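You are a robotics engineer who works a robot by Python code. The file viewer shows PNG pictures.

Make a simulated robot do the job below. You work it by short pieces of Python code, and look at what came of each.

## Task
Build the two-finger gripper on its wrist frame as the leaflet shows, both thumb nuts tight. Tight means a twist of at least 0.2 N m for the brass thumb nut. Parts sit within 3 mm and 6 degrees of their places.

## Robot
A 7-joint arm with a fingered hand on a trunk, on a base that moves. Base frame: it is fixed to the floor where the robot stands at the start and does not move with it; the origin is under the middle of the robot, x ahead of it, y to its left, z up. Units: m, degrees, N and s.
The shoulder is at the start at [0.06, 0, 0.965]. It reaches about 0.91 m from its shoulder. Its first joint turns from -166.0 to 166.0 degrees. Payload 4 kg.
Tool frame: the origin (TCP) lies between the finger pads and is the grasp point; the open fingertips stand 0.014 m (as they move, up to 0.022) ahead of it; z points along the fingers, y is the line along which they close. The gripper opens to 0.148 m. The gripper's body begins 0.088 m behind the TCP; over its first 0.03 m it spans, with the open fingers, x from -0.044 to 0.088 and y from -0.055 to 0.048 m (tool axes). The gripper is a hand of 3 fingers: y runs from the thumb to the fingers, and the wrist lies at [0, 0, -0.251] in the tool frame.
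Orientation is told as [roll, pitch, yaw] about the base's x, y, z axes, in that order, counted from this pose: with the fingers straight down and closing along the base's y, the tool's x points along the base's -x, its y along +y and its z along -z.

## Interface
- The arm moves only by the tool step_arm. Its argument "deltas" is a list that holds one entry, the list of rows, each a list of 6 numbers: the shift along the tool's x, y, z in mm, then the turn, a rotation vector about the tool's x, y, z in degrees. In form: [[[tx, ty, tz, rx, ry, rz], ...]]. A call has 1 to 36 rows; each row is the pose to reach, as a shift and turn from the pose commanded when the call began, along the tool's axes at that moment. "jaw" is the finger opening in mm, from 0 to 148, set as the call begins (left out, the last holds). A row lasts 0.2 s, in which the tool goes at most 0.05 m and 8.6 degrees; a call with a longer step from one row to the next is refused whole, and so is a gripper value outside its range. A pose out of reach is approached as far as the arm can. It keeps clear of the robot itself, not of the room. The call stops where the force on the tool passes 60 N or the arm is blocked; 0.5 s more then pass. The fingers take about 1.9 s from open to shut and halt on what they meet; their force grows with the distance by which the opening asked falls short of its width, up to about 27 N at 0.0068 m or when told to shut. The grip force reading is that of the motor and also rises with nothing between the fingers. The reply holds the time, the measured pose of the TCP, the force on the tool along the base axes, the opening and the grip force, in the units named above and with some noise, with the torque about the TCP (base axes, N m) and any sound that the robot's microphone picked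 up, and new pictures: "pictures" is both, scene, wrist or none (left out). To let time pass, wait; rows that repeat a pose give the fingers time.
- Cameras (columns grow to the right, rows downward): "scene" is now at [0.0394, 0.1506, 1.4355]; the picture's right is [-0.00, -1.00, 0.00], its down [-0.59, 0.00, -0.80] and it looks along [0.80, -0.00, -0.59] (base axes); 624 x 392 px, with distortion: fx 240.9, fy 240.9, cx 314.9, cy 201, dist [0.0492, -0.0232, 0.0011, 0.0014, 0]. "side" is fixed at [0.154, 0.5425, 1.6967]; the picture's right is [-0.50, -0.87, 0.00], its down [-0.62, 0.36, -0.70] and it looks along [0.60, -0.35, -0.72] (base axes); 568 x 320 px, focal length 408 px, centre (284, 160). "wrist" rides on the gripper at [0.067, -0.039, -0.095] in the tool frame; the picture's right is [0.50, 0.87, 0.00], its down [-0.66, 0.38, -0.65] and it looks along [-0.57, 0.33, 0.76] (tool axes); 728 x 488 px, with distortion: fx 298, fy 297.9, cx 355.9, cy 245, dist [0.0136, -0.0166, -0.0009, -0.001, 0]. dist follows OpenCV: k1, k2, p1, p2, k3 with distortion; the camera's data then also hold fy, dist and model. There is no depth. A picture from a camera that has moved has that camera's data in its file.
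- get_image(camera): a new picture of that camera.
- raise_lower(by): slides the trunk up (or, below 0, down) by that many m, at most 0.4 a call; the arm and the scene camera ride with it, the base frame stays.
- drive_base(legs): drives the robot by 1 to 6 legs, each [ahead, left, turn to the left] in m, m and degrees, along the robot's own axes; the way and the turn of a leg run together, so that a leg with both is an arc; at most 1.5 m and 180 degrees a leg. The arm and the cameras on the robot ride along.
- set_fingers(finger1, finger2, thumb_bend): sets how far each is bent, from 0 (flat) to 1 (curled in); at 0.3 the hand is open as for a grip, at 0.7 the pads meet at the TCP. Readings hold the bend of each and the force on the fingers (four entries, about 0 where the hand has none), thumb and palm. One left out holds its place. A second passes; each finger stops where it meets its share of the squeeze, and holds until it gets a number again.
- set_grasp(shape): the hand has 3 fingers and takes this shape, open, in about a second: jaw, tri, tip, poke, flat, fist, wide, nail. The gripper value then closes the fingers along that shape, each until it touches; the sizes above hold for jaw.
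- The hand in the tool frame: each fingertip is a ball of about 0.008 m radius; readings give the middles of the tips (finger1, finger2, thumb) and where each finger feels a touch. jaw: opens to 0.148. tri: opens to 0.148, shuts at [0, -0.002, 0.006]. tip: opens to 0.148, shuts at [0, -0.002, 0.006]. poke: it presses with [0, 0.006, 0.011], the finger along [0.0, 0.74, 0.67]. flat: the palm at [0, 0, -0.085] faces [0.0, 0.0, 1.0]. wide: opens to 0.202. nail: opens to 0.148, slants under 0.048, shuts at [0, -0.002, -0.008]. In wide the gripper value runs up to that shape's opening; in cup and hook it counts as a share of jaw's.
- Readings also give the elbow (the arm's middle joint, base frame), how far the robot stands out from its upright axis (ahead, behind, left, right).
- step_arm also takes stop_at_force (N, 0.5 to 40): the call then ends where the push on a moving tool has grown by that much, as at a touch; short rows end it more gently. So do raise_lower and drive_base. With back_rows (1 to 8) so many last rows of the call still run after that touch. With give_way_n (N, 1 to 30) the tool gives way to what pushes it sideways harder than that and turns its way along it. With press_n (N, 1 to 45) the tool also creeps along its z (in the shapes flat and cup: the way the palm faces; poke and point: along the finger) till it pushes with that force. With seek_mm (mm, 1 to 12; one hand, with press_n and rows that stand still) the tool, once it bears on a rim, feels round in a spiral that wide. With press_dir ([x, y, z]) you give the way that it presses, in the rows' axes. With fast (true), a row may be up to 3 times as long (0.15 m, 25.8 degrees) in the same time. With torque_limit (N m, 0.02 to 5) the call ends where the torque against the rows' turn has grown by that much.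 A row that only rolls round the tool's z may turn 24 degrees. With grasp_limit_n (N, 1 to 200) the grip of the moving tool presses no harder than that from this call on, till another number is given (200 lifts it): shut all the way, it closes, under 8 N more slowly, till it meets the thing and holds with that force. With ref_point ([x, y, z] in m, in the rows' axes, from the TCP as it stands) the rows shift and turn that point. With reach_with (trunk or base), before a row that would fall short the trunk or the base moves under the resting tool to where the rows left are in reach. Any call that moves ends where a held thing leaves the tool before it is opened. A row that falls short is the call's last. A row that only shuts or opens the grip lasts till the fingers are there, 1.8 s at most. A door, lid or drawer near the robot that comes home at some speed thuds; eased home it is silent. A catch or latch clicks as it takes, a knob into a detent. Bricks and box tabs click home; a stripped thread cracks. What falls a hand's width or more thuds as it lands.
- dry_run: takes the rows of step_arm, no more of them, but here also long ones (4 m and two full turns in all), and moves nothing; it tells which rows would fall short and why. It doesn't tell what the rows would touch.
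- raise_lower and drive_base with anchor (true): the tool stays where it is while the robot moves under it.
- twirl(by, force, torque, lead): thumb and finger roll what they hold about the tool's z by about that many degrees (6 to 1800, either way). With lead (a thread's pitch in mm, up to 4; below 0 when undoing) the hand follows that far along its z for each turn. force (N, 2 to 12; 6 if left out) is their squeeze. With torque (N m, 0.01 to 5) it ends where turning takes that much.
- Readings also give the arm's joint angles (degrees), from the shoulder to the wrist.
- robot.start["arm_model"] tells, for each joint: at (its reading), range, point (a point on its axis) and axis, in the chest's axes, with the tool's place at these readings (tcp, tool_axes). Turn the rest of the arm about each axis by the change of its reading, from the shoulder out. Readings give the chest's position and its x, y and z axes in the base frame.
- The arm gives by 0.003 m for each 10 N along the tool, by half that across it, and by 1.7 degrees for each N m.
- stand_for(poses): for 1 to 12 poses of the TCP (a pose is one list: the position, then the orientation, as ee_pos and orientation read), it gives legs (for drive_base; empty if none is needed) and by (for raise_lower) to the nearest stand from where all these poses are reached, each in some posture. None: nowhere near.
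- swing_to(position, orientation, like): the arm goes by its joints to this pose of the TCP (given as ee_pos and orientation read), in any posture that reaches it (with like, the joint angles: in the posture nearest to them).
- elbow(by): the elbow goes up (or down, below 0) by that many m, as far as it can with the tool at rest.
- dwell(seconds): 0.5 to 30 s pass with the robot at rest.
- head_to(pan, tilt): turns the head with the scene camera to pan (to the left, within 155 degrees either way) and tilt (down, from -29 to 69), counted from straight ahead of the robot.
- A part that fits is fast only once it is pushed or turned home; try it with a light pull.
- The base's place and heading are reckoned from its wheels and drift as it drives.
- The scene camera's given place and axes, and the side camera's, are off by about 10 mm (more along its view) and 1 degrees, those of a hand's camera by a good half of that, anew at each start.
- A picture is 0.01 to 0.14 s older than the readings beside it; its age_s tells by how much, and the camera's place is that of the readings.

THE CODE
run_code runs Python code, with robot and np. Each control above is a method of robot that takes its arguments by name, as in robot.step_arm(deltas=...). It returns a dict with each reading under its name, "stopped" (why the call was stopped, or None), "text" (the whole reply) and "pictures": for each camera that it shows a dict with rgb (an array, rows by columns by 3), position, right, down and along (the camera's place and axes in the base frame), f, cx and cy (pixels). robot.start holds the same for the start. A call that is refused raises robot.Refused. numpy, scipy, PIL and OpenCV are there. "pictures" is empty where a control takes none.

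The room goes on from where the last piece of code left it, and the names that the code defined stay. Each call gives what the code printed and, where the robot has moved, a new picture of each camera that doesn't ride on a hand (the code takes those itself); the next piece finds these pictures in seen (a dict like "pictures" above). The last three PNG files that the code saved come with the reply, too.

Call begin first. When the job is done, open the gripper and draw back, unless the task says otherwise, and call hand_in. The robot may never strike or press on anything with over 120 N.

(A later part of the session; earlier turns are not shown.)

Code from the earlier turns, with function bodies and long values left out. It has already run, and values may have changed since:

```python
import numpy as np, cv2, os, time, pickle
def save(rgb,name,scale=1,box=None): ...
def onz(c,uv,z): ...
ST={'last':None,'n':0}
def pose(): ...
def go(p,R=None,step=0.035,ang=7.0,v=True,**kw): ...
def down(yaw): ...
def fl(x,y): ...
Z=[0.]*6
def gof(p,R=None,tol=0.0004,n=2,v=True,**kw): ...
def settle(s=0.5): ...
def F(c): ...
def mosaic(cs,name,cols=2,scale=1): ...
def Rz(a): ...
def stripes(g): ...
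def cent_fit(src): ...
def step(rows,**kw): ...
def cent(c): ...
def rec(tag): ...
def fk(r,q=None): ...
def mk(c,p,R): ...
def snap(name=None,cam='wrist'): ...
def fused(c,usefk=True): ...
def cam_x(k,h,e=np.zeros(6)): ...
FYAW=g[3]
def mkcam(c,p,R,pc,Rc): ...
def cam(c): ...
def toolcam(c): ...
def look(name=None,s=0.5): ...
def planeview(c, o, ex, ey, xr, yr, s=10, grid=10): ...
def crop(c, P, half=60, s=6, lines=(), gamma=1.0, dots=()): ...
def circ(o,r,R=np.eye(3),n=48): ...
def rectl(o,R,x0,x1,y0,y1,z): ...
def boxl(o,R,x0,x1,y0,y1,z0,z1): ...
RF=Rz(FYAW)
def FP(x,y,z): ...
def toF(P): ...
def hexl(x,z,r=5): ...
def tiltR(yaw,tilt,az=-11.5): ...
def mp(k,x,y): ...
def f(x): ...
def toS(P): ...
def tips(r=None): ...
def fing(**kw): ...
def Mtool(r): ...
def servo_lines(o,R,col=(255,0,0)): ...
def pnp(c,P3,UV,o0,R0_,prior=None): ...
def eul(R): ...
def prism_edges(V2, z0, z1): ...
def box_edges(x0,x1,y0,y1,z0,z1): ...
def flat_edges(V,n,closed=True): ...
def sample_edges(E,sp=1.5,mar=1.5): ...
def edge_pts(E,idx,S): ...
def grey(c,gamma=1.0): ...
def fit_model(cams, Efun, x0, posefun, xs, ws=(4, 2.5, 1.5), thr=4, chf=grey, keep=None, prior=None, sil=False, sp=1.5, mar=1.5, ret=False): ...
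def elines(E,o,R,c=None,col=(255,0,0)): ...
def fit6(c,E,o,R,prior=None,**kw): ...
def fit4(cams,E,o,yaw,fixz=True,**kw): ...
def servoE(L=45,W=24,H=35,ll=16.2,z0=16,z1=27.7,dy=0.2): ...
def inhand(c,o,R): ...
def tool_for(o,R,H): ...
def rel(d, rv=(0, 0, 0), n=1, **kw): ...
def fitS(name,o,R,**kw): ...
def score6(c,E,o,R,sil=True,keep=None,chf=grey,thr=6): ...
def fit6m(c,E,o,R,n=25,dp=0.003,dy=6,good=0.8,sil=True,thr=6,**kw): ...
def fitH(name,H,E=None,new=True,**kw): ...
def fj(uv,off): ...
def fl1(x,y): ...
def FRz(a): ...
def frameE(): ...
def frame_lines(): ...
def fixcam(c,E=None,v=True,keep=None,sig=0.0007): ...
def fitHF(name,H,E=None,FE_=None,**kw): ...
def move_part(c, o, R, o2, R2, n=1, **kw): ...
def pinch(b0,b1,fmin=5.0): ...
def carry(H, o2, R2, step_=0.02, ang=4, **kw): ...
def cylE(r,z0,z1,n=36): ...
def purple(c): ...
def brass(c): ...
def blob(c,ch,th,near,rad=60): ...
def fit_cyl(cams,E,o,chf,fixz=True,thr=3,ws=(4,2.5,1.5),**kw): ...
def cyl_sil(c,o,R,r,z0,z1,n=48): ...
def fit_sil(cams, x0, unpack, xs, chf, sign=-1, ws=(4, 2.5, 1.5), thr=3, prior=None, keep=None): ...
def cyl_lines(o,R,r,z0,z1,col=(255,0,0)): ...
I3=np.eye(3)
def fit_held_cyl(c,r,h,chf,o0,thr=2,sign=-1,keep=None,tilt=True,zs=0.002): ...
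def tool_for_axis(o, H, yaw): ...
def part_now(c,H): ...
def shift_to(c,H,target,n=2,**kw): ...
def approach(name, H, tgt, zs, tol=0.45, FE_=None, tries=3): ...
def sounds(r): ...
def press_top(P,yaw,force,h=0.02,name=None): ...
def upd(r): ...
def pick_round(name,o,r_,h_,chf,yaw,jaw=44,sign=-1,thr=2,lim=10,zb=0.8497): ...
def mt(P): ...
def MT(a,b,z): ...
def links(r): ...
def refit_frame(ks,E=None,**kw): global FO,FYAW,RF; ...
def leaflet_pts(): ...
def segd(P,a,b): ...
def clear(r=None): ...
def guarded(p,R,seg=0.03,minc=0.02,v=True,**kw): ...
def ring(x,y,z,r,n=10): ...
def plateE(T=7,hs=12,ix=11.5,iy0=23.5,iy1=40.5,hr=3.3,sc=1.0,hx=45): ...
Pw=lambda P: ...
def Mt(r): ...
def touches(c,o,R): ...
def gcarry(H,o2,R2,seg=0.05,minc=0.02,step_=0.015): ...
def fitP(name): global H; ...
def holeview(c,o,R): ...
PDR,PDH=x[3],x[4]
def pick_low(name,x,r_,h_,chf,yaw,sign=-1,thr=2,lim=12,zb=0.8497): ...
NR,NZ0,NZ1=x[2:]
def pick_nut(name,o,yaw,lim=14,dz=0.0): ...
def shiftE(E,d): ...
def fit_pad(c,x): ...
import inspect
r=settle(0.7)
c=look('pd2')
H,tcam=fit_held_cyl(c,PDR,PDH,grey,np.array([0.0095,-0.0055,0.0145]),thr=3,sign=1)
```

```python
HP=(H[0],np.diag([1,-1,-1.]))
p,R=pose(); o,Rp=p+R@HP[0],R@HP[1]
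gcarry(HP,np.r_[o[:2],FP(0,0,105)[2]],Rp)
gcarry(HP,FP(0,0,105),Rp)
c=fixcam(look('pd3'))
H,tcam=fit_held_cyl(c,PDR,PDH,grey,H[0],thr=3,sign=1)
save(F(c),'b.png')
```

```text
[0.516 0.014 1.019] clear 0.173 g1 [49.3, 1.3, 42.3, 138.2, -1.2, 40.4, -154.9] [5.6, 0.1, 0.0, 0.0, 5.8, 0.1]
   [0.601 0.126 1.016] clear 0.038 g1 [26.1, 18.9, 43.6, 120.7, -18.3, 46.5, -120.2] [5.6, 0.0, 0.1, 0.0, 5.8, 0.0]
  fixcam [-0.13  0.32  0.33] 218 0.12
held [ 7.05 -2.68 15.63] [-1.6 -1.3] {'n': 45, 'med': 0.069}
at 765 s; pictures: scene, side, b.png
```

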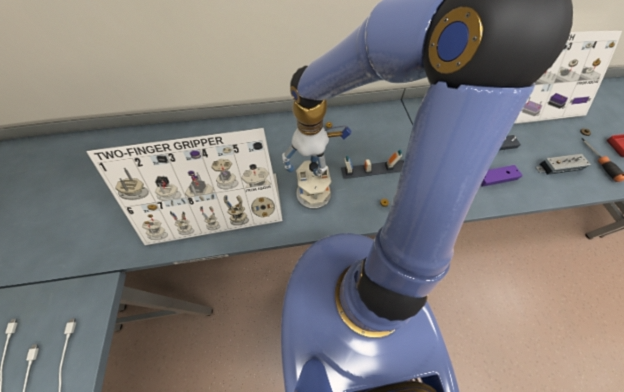

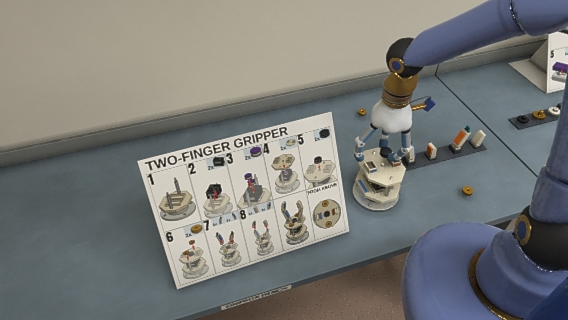

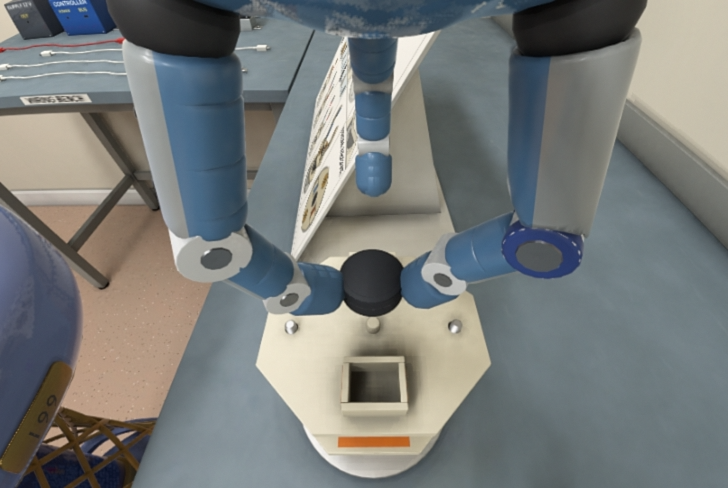

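```python
L=cyl_lines(FP(0,0,62.6),RF,3.3,0,5.7)
for sx in (-45,45): L=L+cyl_lines(FP(sx,0,62.6),RF,3.0,0,6.4)
mosaic([crop(c,FP(0,0,65),(30,30),12,L,1.6)[0],crop(c,FP(0,0,65),(30,30),12,[],1.6)[0]],'a.png')
mosaic([crop(c,FP(-45,0,65),(30,30),12,L,1.6)[0],crop(c,FP(45,0,65),(30,30),12,L,1.6)[0]],'b.png')
```

```text
at 765 s; pictures: a.png, b.png
```

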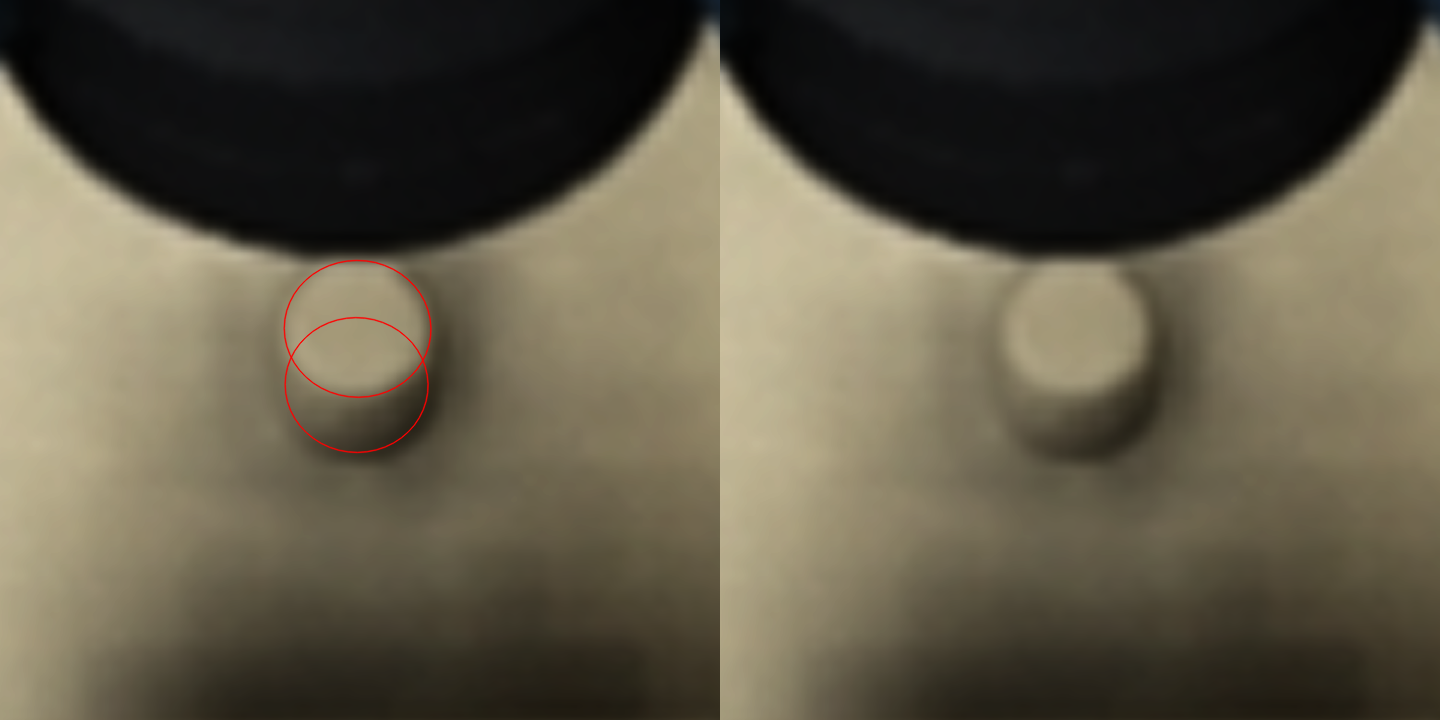

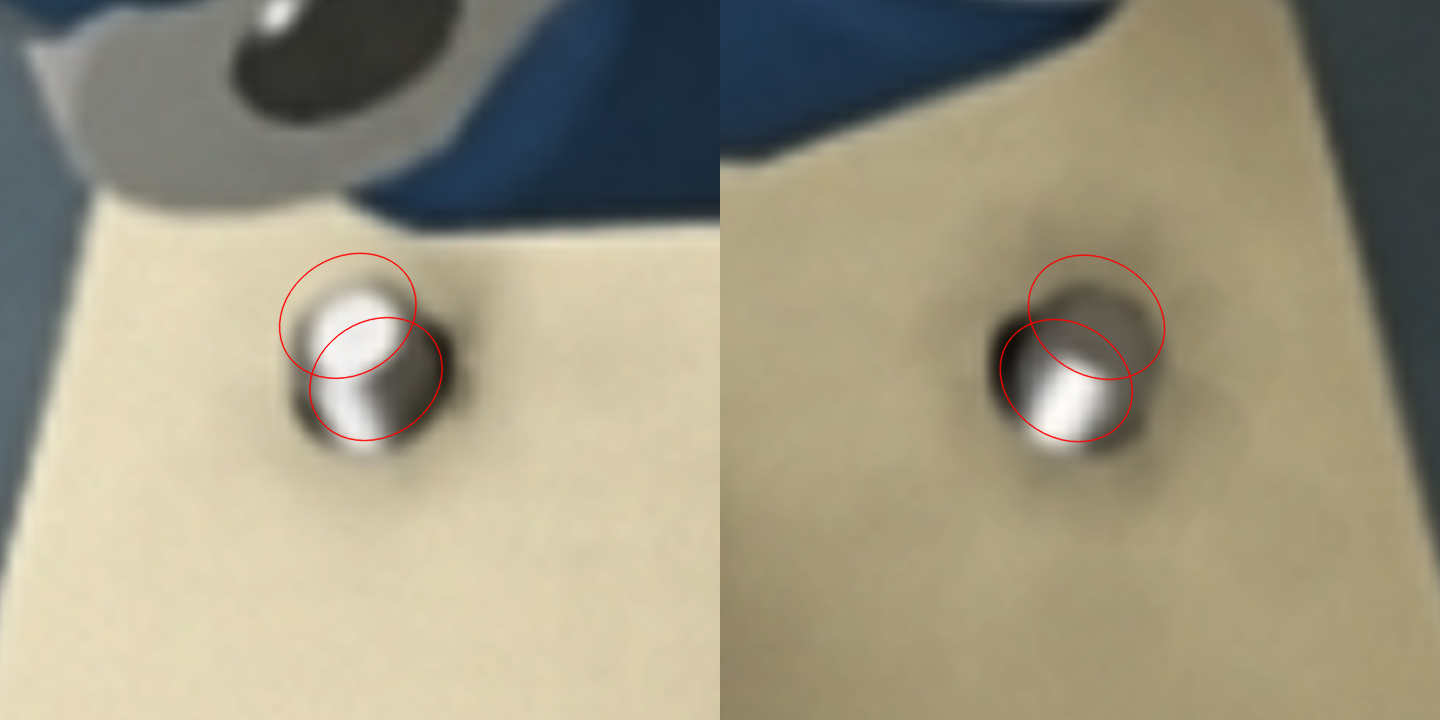

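```python
HP=(np.array([7.35,-2.85,15.1])/1000,np.diag([1,-1,-1.]))
c=approach('pd4',HP,(0,0),[85,71.5])
H,tcam=fit_held_cyl(c,PDR,PDH,grey,HP[0],thr=3,sign=1,zs=0.0004)
save(F(c),'b.png')
```

```text
at [ -0.81  -0.3  103.65] [0.25, 0.1, -0.01]
  at [ 0.08  0.19 85.32] [0.0, -0.09, 0.07]
  at [-0.    0.55 71.5 ] [-0.1, -0.2, 0.05]
  at [-0.9  -0.24 71.19] [-0.11, 0.2, -0.32]
  at [ 0.25 -0.07 71.59]
held [ 8.02 -2.92 12.32] [-10.3  -5.9] {'n': 37, 'med': 0.256}
at 773 s; pictures: scene, side, b.png
```

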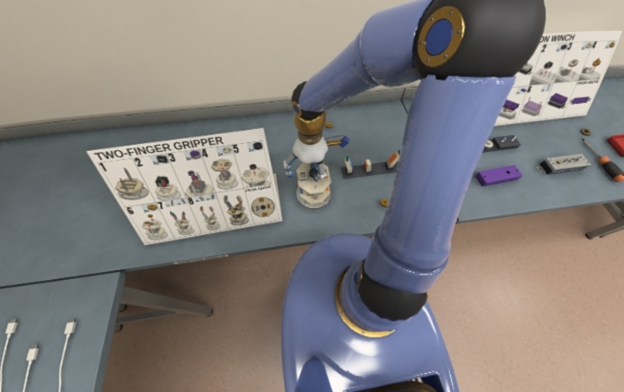

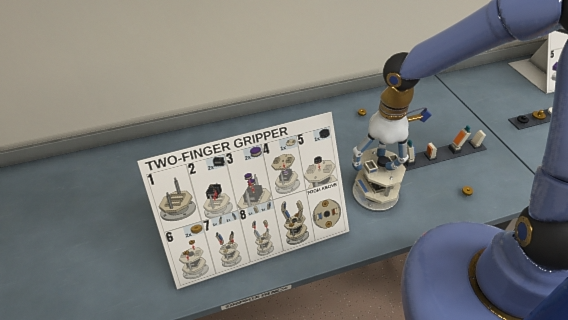

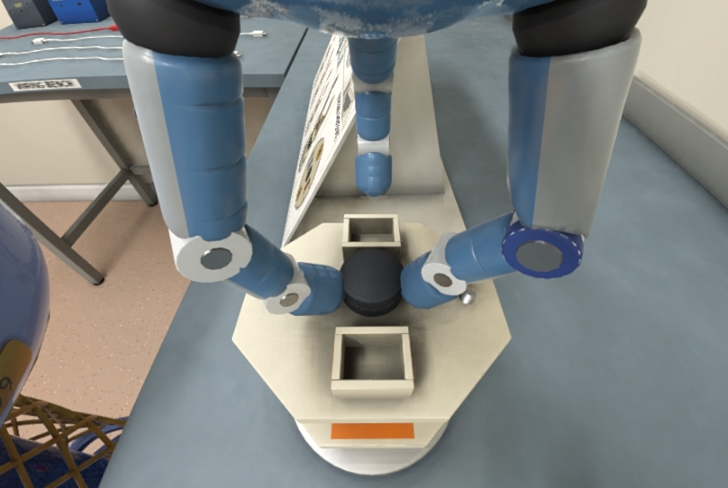

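```python
r=rel([0,0,-10],n=10,stop_at_force=3); print(r['stopped'],r['finger forces'],tips())
c=fixcam(look('pd5')); print(toF(part_now(c,HP)[0]).round(2),ST['last']['mean force'])
mosaic([crop(toolcam(c),HP[0],(60,60),6,cyl_lines(*HP,PDR,0,PDH),0.6)[0],crop(c,FP(0,0,62.6),(60,60),6,cyl_lines(FP(0,0,62.6),RF,PDR,0,PDH),0.6)[0]],'a.png')
```

```text
>> 775.4 ['stopped in row 10: the force on the tool changed by as much as was ask'] []
stopped in row 10: the force on the tool changed by as much as was asked; the commanded pose now lies on the row's line, as far along as the tool got [6.3, 0.0, 0.0, 0.0, 6.1, 0.0] (r23.1 a30 z5.5) (r55.8 a150 z5.7) (r21.1 a-90 z4.9)
  fixcam [-0.13  0.52  0.4 ] 261 0.104
[ 0.04 -0.15 63.32] [-0.24, -0.23, 1.09]
at 776 s; pictures: scene, side, a.png
```

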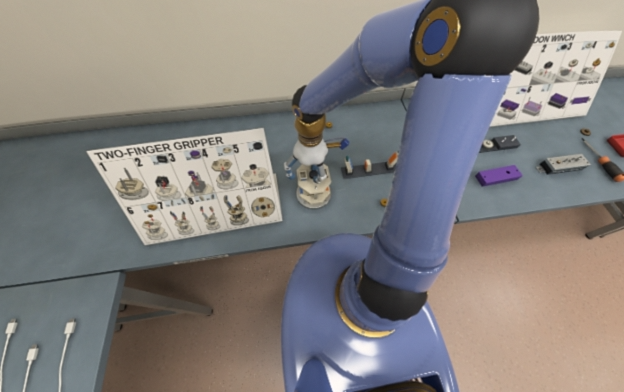

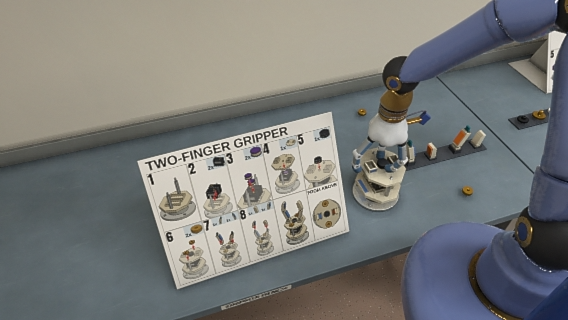

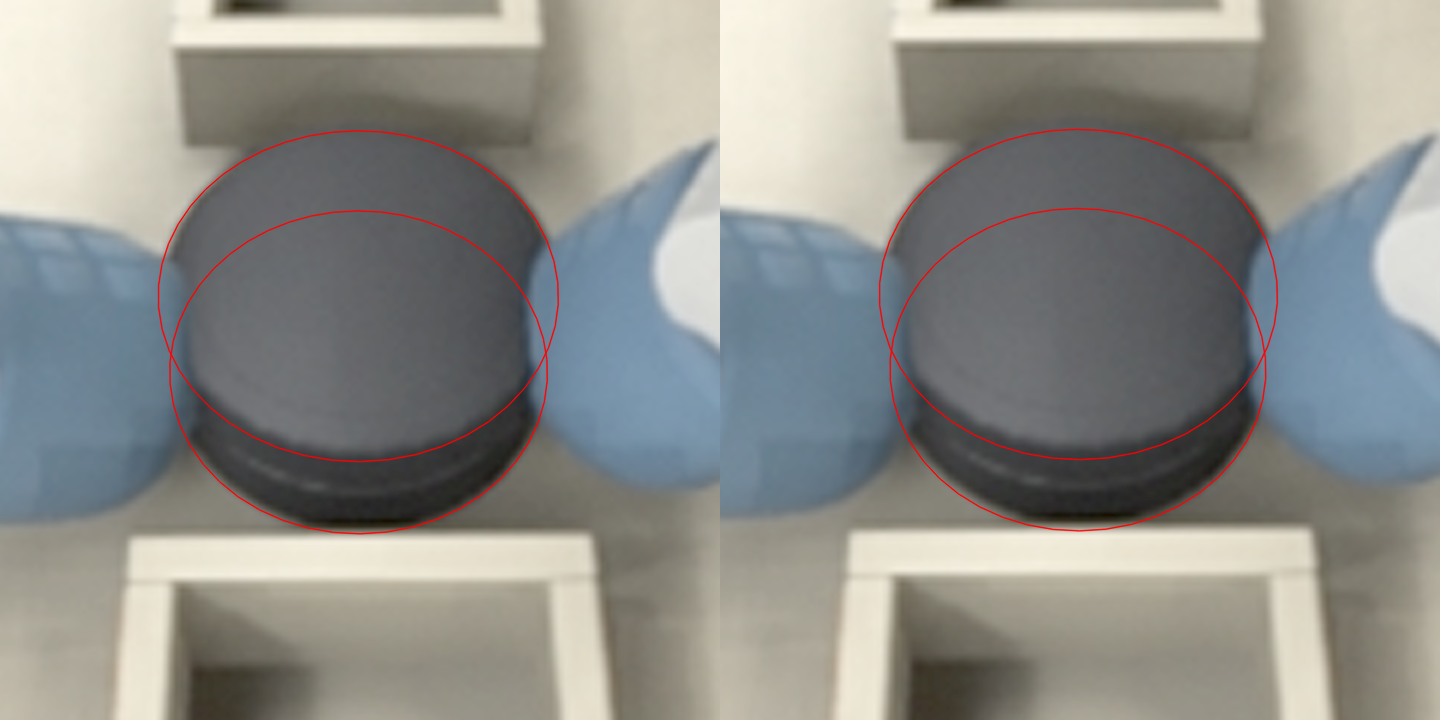

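```python
for fN in (4,7):
    r=step([Z]*6,press_n=fN); print(r['stopped'],r['finger forces'],tips())
    c=fixcam(look('pd6')); print(toF(part_now(c,HP)[0]).round(2),ST['last']['mean force'])
mosaic([crop(toolcam(c),HP[0],(60,60),6,cyl_lines(*HP,PDR,0,PDH),0.6)[0],crop(c,FP(0,0,62.6),(60,60),6,cyl_lines(FP(0,0,62.6),RF,PDR,0,PDH),0.6)[0]],'a.png')
```

```text
None [8.5, 0.1, 0.0, 0.0, 6.6, 0.0] (r23.3 a29 z5.4) (r55.8 a150 z5.7) (r21.1 a-90 z4.9)
  fixcam [-0.22  0.41  0.34] 259 0.069
[-0.12 -0.19 63.09] [-0.22, -0.21, 3.65]
   >> 779.4 ['heard: snap'] ['heard']
None [10.9, 0.0, 0.1, 0.0, 6.3, 0.0] (r23.3 a29 z5.4) (r55.8 a150 z5.7) (r21.1 a-90 z4.9)
  fixcam [-0.21  0.57  0.36] 258 0.078
[ 0.02 -0.11 62.86] [-1.64, 0.82, 6.89]
at 780 s; pictures: scene, side, a.png
```

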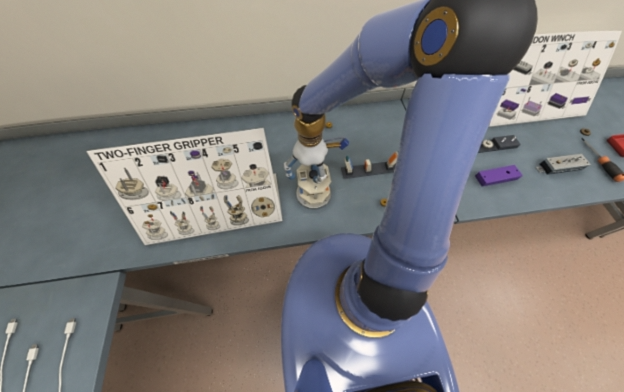

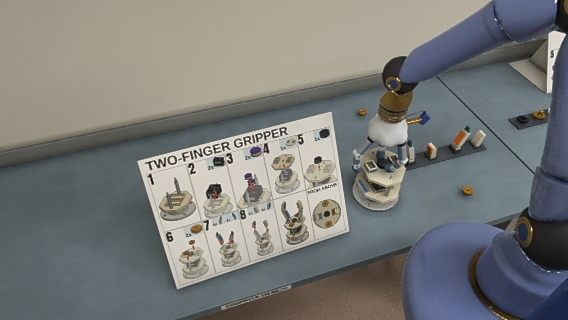

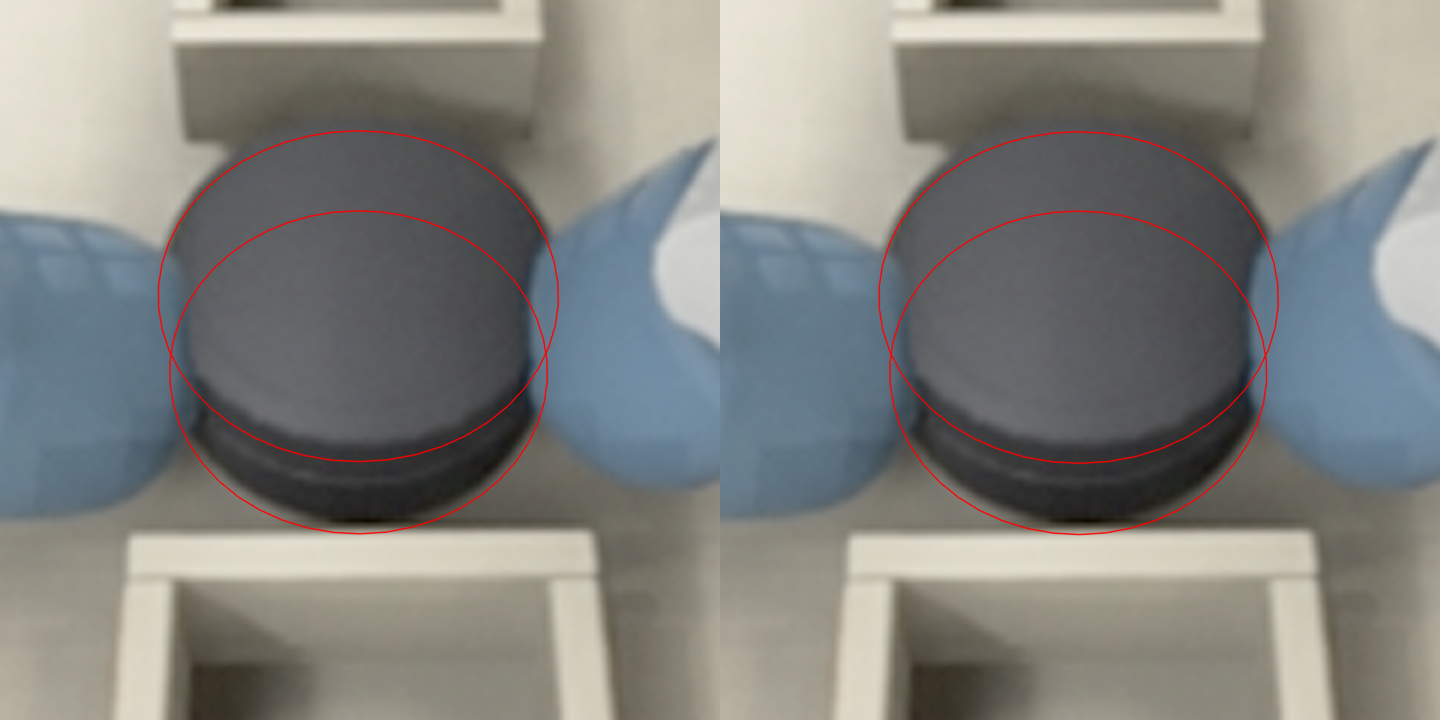

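```python
r=step([Z]*4,press_n=1); print(r['mean force'])
fing(finger1=0.585,thumb_bend=0.585)
r=rel([0,0,40],n=5); print(r['ee_pos'])
c=fixcam(look('pd7'))
save(F(c),'b.png')
x,info=fit_sil([c],FP(0,0,62.6),lambda y,j:(y[:3],I3,PDR,0,PDH),[.001]*3,grey,sign=1,thr=3,prior=lambda y:[(y[2]-FP(0,0,62.6)[2])/0.0005]); print(toF(x),info)
mosaic([crop(c,FP(0,0,62.6),(60,60),6,cyl_lines(FP(0,0,62.6),RF,PDR,0,PDH),0.6)[0]],'a.png')
```

```text
[-0.82, 0.35, 2.53]
{'finger1': 0.585, 'thumb_bend': 0.585} [0.58, 0.44, 0.58] (r29.3 a29 z5.6) (r55.8 a150 z5.7) (r28.6 a-90 z4.3) [4.7, 0.0, 0.1, 0.0, 0.0, 0.0] 0.0359 2.0 None
[0.6154, 0.0109, 1.0159]
  fixcam [-0.51  0.75 -0.24] 266 0.212
[ 0.0502  0.7068 62.6618] {'n': 47, 'med': 0.124}
at 785 s; pictures: scene, side, b.png, a.png
```

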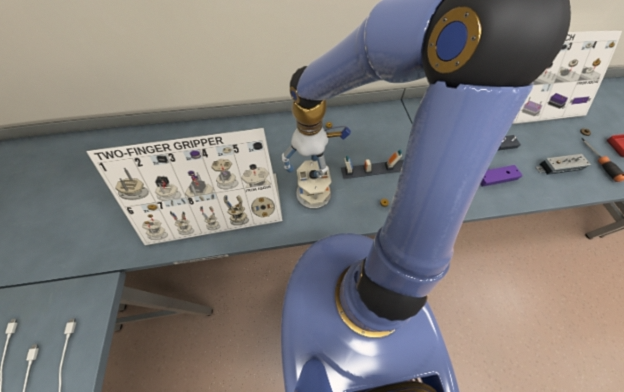

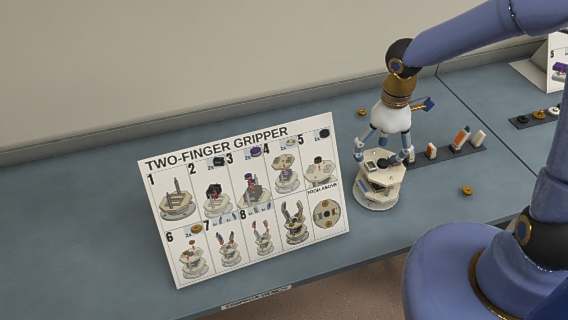

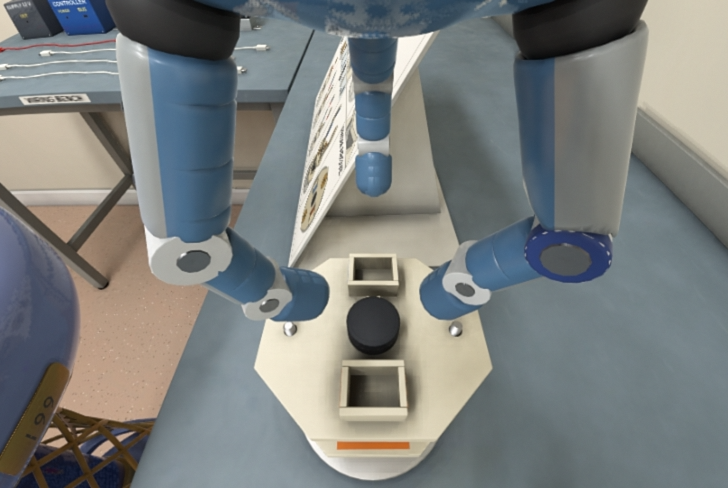

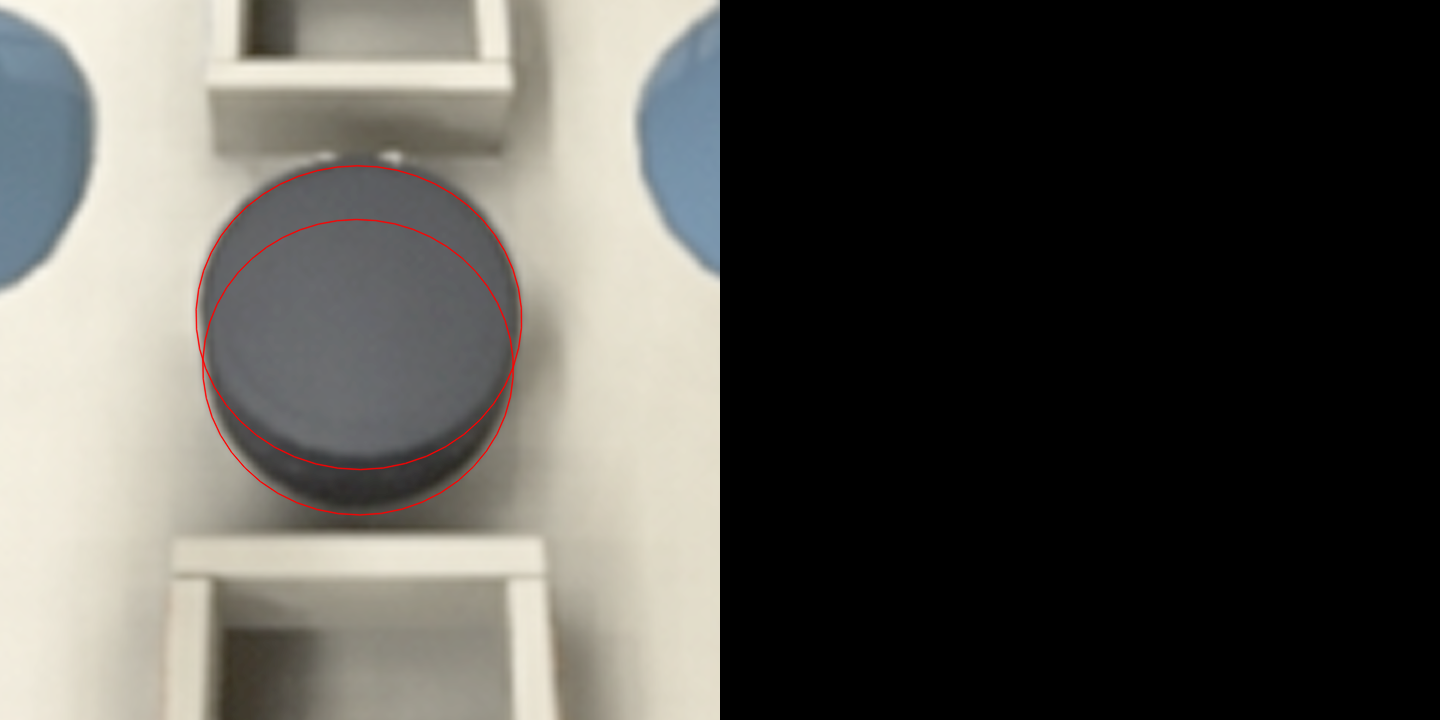

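```python
tc=toolcam(cam('pd2'))
def rayF(tc,x,y):
    u=fl(2*x,2*y); P=onz(tc,np.array(u),0.0); P=np.ravel(P); d=P-tc['position']; return tc['position'],d/np.linalg.norm(d)
def onfinger(tc,x,y,az,w):
    e=np.array([np.cos(np.radians(az)),np.sin(np.radians(az)),0]); n=np.array([-e[1],e[0],0])
    o,d=rayF(tc,x,y)
    if n@o<0: n=-n
    s=(w-n@o)/(n@d); P=o+s*d; return np.array([P@e,P[2]])*1000
for w in (0.008,0.0095):
    print(w,'f1 J2',onfinger(tc,288,300,30,w).round(1),'J1',onfinger(tc,213,257,30,w).round(1),'| th J2',onfinger(tc,445,280,-90,w).round(1),'J1',onfinger(tc,540,256,-90,w).round(1))
def fing_lines(az,pts):
    e=np.array([np.cos(np.radians(az)),np.sin(np.radians(az)),0]); return [np.array([e*r/1000+[0,0,z/1000] for r,z in pts])]
L=[]
for az in (30,-90):
    for z in (-10,0,10,14): L+=fing_lines(az,[(r,z) for r in range(15,61,5)])
    for r_ in (20,30,40,50): L+=fing_lines(az,[(r_,z) for z in range(-20,15,2)])
e1=np.array([.866,.5,0])
mosaic([crop(tc,e1*0.035,(60,60),6,L,0.8)[0],crop(tc,np.array([0,-0.035,0]),(60,60),6,L,0.8)[0]],'a.png')
```

```text
0.008 f1 J2 [40.2 -7.3] J1 [ 52.9 -39.8] | th J2 [ 32.3 -13.1] J1 [ 52.9 -39.1]
0.0095 f1 J2 [40.2 -9.5] J1 [ 52.6 -41.2] | th J2 [ 32.4 -15.2] J1 [ 52.5 -40.5]
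at 785 s; pictures: a.png
```

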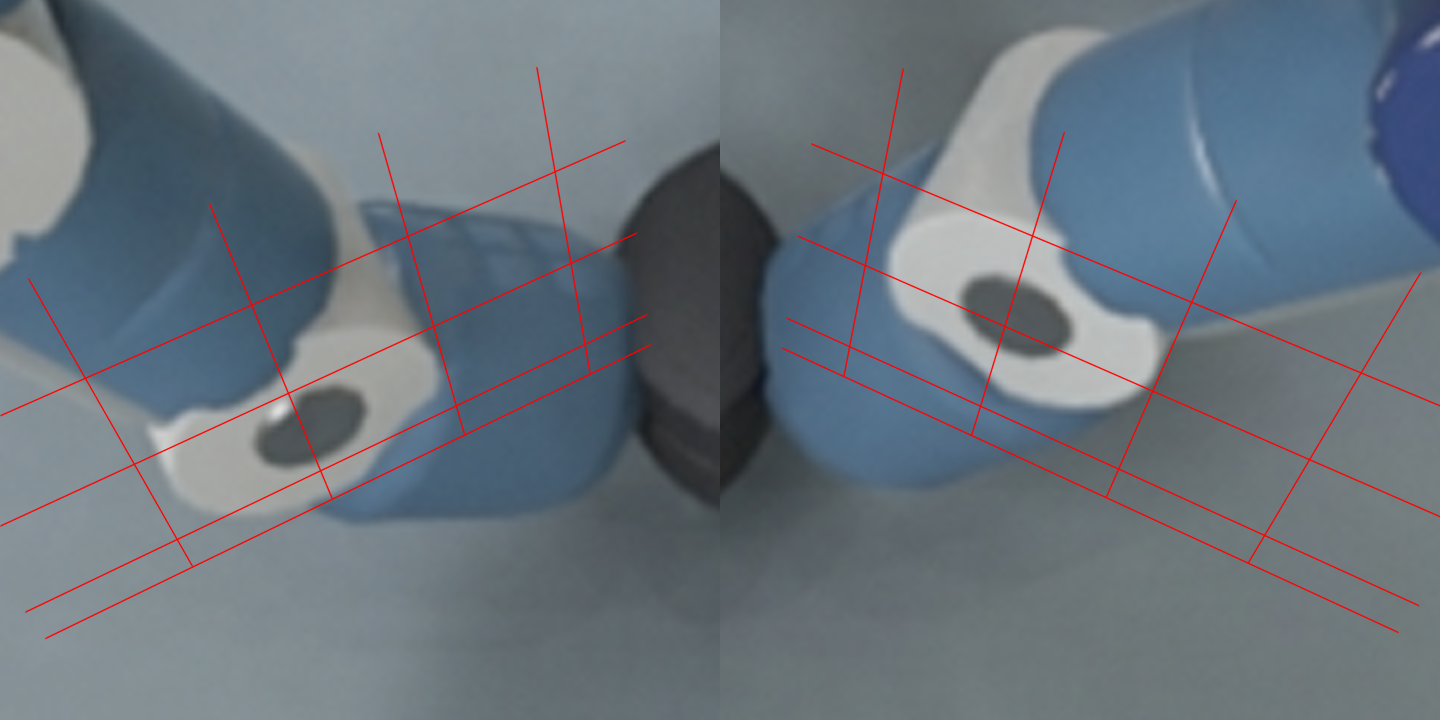

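```python
def sd_box(P,c,h): q=np.abs(P-c)-h; return np.linalg.norm(np.maximum(q,0),axis=-1)+np.minimum(q.max(-1),0)
def sd_cyl(P,r,z0,z1):
    q=np.stack([np.hypot(P[...,0],P[...,1])-r,np.abs(P[...,2]-(z0+z1)/2)-(z1-z0)/2],-1); return np.linalg.norm(np.maximum(q,0),axis=-1)+np.minimum(q.max(-1),0)
def obst(P):
    return np.minimum.reduce([sd_box(P,np.array([0,32,69.1]),np.array([14.6,11.5,6.5])),sd_box(P,np.array([0,-32,69.1]),np.array([14.6,11.5,6.5])),sd_cyl(P,14.1,62.6,73.8)])
def nutclear(sx,yaw,zt,r):
    out=[]
    for az,(dr,dz) in ((150,(17.5,13.5)),(30,(17.5,13.5)),(-90,(11.5,19))):
        a=np.radians(yaw+az-FYAW); s=np.linspace(0,1,15)
        P=np.stack([sx+(r+dr*s)*np.cos(a),(r+dr*s)*np.sin(a),zt+dz*s],-1)
        out.append((obst(P)-(8+1.5*s)).min())
    return np.array(out)
for zt in (71.6,73.6):
  for r_ in (20.4,23.5):
    print(zt,r_,'near',[(y,round(nutclear(-45,y,zt,r_).min(),1)) for y in range(-22,60,10)])
    print(zt,r_,'far',[(y,round(nutclear(45,y,zt,r_).min(),1)) for y in range(-82,0,10)])
r=rel([0,0,25],n=2)
r=upd(robot.set_grasp(shape='tip')); print(r['text'])
```

```text
71.6 20.4 near [(-22, np.float64(-1.2)), (-12, np.float64(-1.8)), (-2, np.float64(-1.4)), (8, np.float64(1.4)), (18, np.float64(5.3)), (28, np.float64(5.9)), (38, np.float64(3.5)), (48, np.float64(3.2)), (58, np.float64(2.0))]
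71.6 20.4 far [(-82, np.float64(1.9)), (-72, np.float64(3.2)), (-62, np.float64(3.5)), (-52, np.float64(5.9)), (-42, np.float64(5.4)), (-32, np.float64(1.5)), (-22, np.float64(-1.4)), (-12, np.float64(-1.9)), (-2, np.float64(-1.1))]
71.6 23.5 near [(-22, np.float64(-2.5)), (-12, np.float64(-3.4)), (-2, np.float64(-3.0)), (8, np.float64(0.0)), (18, np.float64(4.1)), (28, np.float64(4.1)), (38, np.float64(1.1)), (48, np.float64(0.7)), (58, np.float64(-0.0))]
71.6 23.5 far [(-82, np.float64(-0.1)), (-72, np.float64(0.8)), (-62, np.float64(1.1)), (-52, np.float64(4.0)), (-42, np.float64(4.2)), (-32, np.float64(0.1)), (-22, np.float64(-2.9)), (-12, np.float64(-3.4)), (-2, np.float64(-2.5))]
73.6 20.4 near [(-22, np.float64(0.2)), (-12, np.float64(-0.3)), (-2, np.float64(0.1)), (8, np.float64(2.8)), (18, np.float64(6.6)), (28, np.float64(6.8)), (38, np.float64(4.6)), (48, np.float64(4.3)), (58, np.float64(2.9))]
73.6 20.4 far [(-82, np.float64(2.9)), (-72, np.float64(4.4)), (-62, np.float64(4.6)), (-52, np.float64(6.7)), (-42, np.float64(6.7)), (-32, np.float64(2.9)), (-22, np.float64(0.1)), (-12, np.float64(-0.3)), (-2, np.float64(0.3))]
73.6 23.5 near [(-22, np.float64(-1.2)), (-12, np.float64(-1.9)), (-2, np.float64(-1.5)), (8, np.float64(1.4)), (18, np.float64(5.4)), (28, np.float64(5.0)), (38, np.float64(2.2)), (48, np.float64(1.9)), (58, np.float64(0.9))]
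73.6 23.5 far [(-82, np.float64(0.8)), (-72, np.float64(1.9)), (-62, np.float64(2.2)), (-52, np.float64(4.9)), (-42, np.float64(5.5)), (-32, np.float64(1.5)), (-22, np.float64(-1.4)), (-12, np.float64(-1.9)), (-2, np.float64(-1.1))]
time_s: 786.6
ee_pos: [0.6154, 0.0089, 1.0404]
orientation: [-0.4, -0.1, 48.2]
ft_force: [0.8, -0.6, 0.2]
moment: [-0.02, 0.0, -0.02]
grip_width: 0.1373
grip_force: 0.1
shape: tip
bend: [0.32, 0.31, 0.33]
finger forces: [0.1, 0.0, 0.0, 0.1, 0.0, 0.0]
fingertips: [[0.0691, 0.0392, 0.0068], [-0.0705, 0.0402, 0.0061], [0.0004, -0.0812, 0.0056]]
joint angles: [27.8, 16.2, 45.2, 118.8, -15.2, 50.3, -122.9]
elbow: [0.3493, -0.0506, 1.4685]
trunk travel left (down, up): [-0.589, 0.001]
robot x, y, heading: [0.1805, 0.0161, -10.7]
stands out: [0.51, 0.35, 0.326, 0.279]
chest position: [0.1802, 0.0146, 1.1533]
chest axes: [[0.9824, -0.1867, 0.0], [0.1867, 0.9824, -0.0001], [0.0001, 0.0001, 1.0]]
head pan, tilt: [-10.0, 61.9]
at 787 s; pictures: scene, side
```

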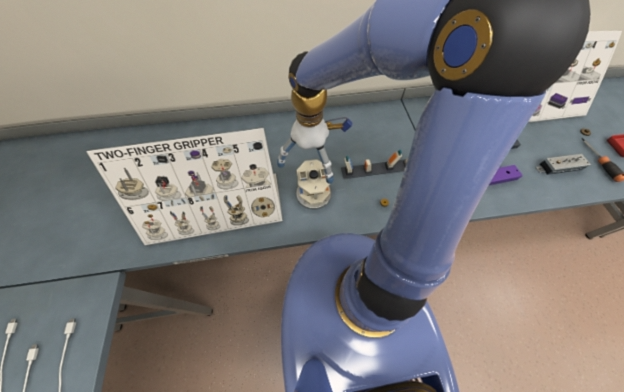

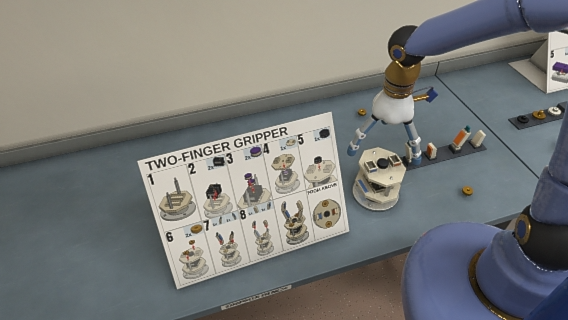

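```python
r=step([Z]*2,jaw=50); print(r['grip_width'],tips(),r['shape'])
nA=np.array([0.490,-0.207,0.8545])
go(np.r_[nA[:2],1.02],down(20))
r=gof(np.r_[nA[:2],0.905],down(20)); c=look('nA0')
x,info=fit_sil([c],nA,lambda y,j:(y[:3],I3,NR,0,NZ1-NZ0),[.001]*3,brass,thr=3,ws=(8,4,2.5,1.5),prior=lambda y:[(y[2]-0.8545)/0.0005]); print(x,info)
nA=x
mosaic([crop(c,x,(45,45),8,cyl_lines(x,I3,NR,0,NZ1-NZ0),0.8)[0],crop(c,x,(45,45),8,[],0.8)[0]],'a.png'); save(F(c),'b.png')
```

```text
0.051 (r32.3 a30 z5.3) (r32.3 a150 z6.7) (r33.4 a-90 z6.6) tip
go time_s=791.5 ee_pos=[0.4873, -0.2064, 1.0202] orientation=[-0.2, -0.2, 20.1] ft_force=[-0.1, 0.4, -0.7] moment=[-0.03, -0.01, 0.02] grip_width=0.051 grip_force=0.1 stopped=None
gof time_s=793.7 ee_pos=[0.4901, -0.206, 0.9031] orientation=[0.2, 0.2, 19.6] ft_force=[0.2, -0.1, 0.2] moment=[-0.03, 0.02, 0.02] grip_width=0.051 grip_force=0.1 stopped=None
[ 0.4906 -0.2075  0.8546] {'n': 47, 'med': 0.143}
at 794 s; pictures: scene, side, a.png, b.png
```

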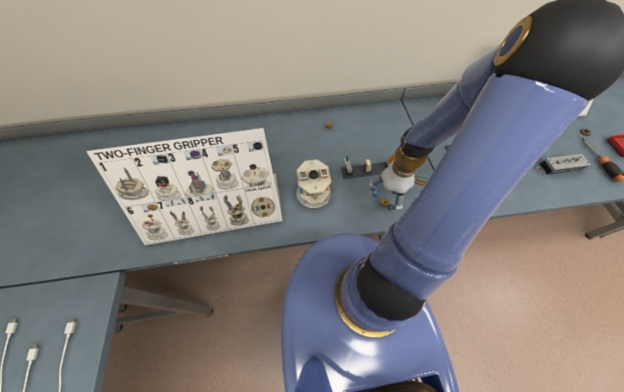

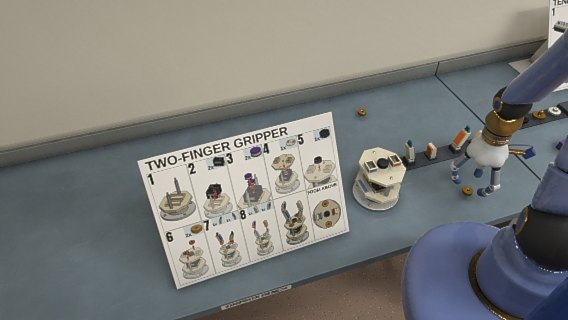

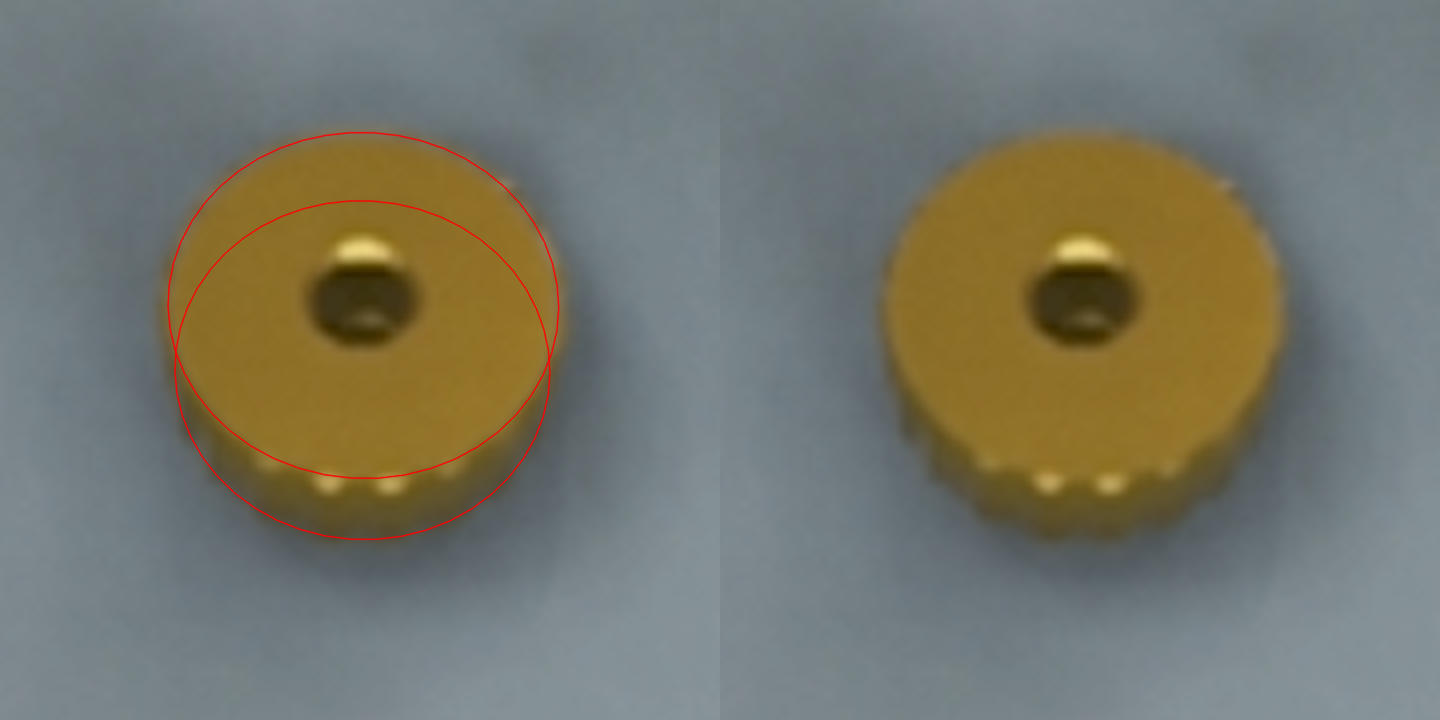

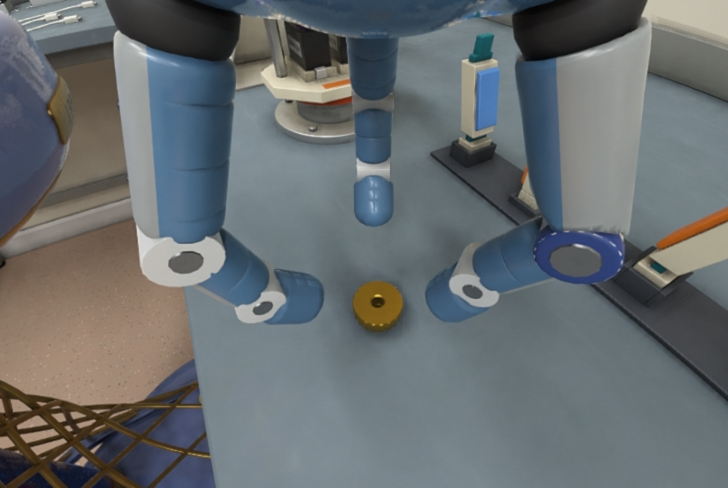

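```python
r=gof(np.r_[nA[:2],0.8675],down(20),stop_at_force=3); c=look('nA1')
x,info=fit_sil([c],nA,lambda y,j:(y[:3],I3,NR,0,NZ1-NZ0),[.001]*3,brass,thr=3,prior=lambda y:[(y[2]-0.8545)/0.0005]); print(x,info,'tool',c['tool'][0])
e=(x-c['tool'][0])[:2]*1000
if np.linalg.norm(e)>1.0: rel([*e,0])
t0=ST['last']['time_s']
r=upd(robot.twirl(by=90,force=6)); print(r['text'])
c2=look('nA2')
mosaic([crop(c,x,(60,60),6,[],0.8)[0],crop(c2,x,(60,60),6,[],0.8)[0]],'a.png')
```

```text
gof time_s=797.3 ee_pos=[0.4897, -0.2075, 0.8681] orientation=[-0.1, 0.5, 19.6] ft_force=[0.0, 0.2, 0.5] moment=[0.01, 0.0, 0.0] grip_width=0.051 grip_force=0.0 stopped=None
[ 0.4901 -0.2078  0.8548] {'n': 47, 'med': 0.085} tool [ 0.4902 -0.207   0.8681]
   >> 806.3 ['fingers rolled: 90.0', 'strokes: 2'] []
time_s: 806.3
ee_pos: [0.4929, -0.2075, 0.8685]
orientation: [-0.2, -0.2, -70.1]
ft_force: [0.0, 0.3, 0.5]
mean force: [-0.23, -0.02, 0.38]
moment: [-0.03, -0.01, 0.0]
grip_width: 0.0311
grip_force: 0.0
shape: tip
bend: [0.62, 0.62, 0.62]
finger forces: [0.0, 0.1, 0.1, 0.0, 0.0, 0.1]
fingertips: [[0.0201, 0.0129, 0.0049], [-0.0202, 0.0112, 0.0057], [0.0003, -0.024, 0.0066]]
joint angles: [28.7, 31.8, -0.2, 133.0, -0.6, 15.1, -59.0]
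elbow: [0.4001, -0.1281, 1.421]
trunk travel left (down, up): [-0.589, 0.001]
robot x, y, heading: [0.1805, 0.0161, -10.7]
stands out: [0.408, 0.35, 0.326, 0.279]
chest position: [0.1801, 0.0145, 1.1536]
chest axes: [[0.9824, -0.1867, -0.0001], [0.1867, 0.9824, 0.0], [0.0001, 0.0, 1.0]]
head pan, tilt: [-10.0, 61.9]
fingers rolled: 90.0
strokes: 2
at 807 s; pictures: scene, side, a.png
```

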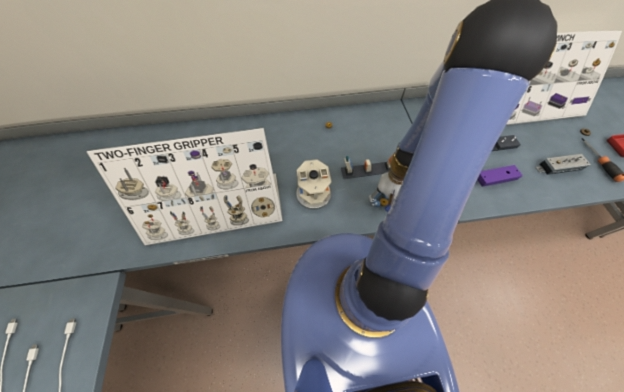

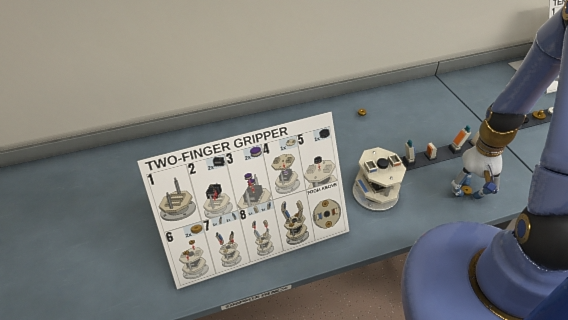

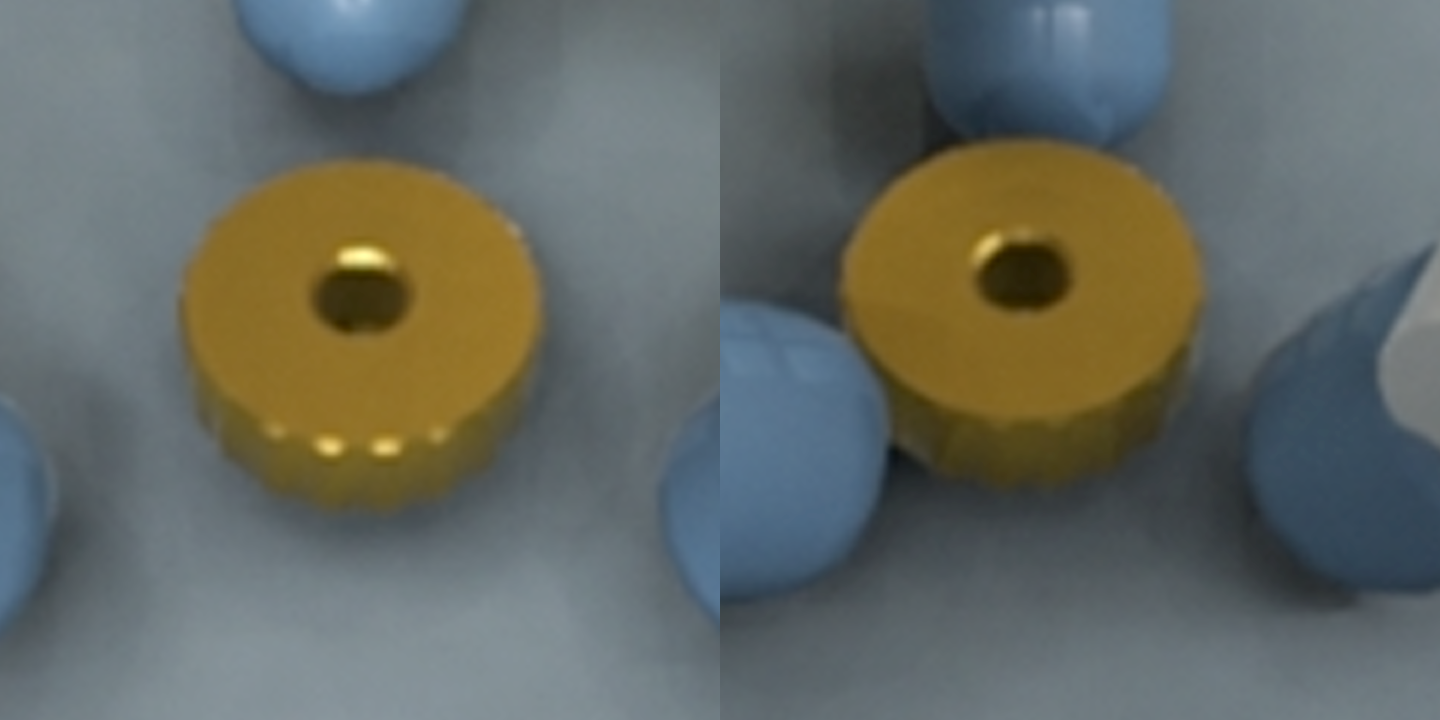

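```python
r=step([Z]*2,jaw=46); rel([0,0,6],n=1)
c=look('nA3')
x,info=fit_sil([c],nA,lambda y,j:(y[:3],I3,NR,0,NZ1-NZ0),[.001]*3,brass,thr=3,ws=(8,4,2.5,1.5),prior=lambda y:[(y[2]-0.8545)/0.0005]); print(x,info); nA=x
r=gof(np.r_[nA[:2],0.875],down(-50),v=False)
HN=pick_nut('nA',nA,-50,lim=14,dz=-0.0015)
print(ST['last']['ee_pos'])
```

```text
[ 0.4935 -0.2055  0.8548] {'n': 47, 'med': 0.144}
[ 0.4934 -0.2057  0.855 ] {'n': 46, 'med': 0.164} tool [ 0.4937 -0.2046  0.8662]
0.0216 (r19.9 a32 z4.5) (r17.6 a149 z6.7) (r17.5 a-89 z5.3) [9.0, 9.7, 0.0, 0.0, 9.9, 0.0]
0.0216 (r19.9 a32 z4.5) (r17.6 a149 z6.7) (r17.5 a-89 z5.3) [8.9, 9.7, 0.0, 0.0, 9.9, 0.0]
held [2.21 0.11 9.85] [0.4 2. ] {'n': 46, 'med': 0.191}
[0.4929, -0.2051, 0.8811]
at 817 s; pictures: scene, side, a.png
```

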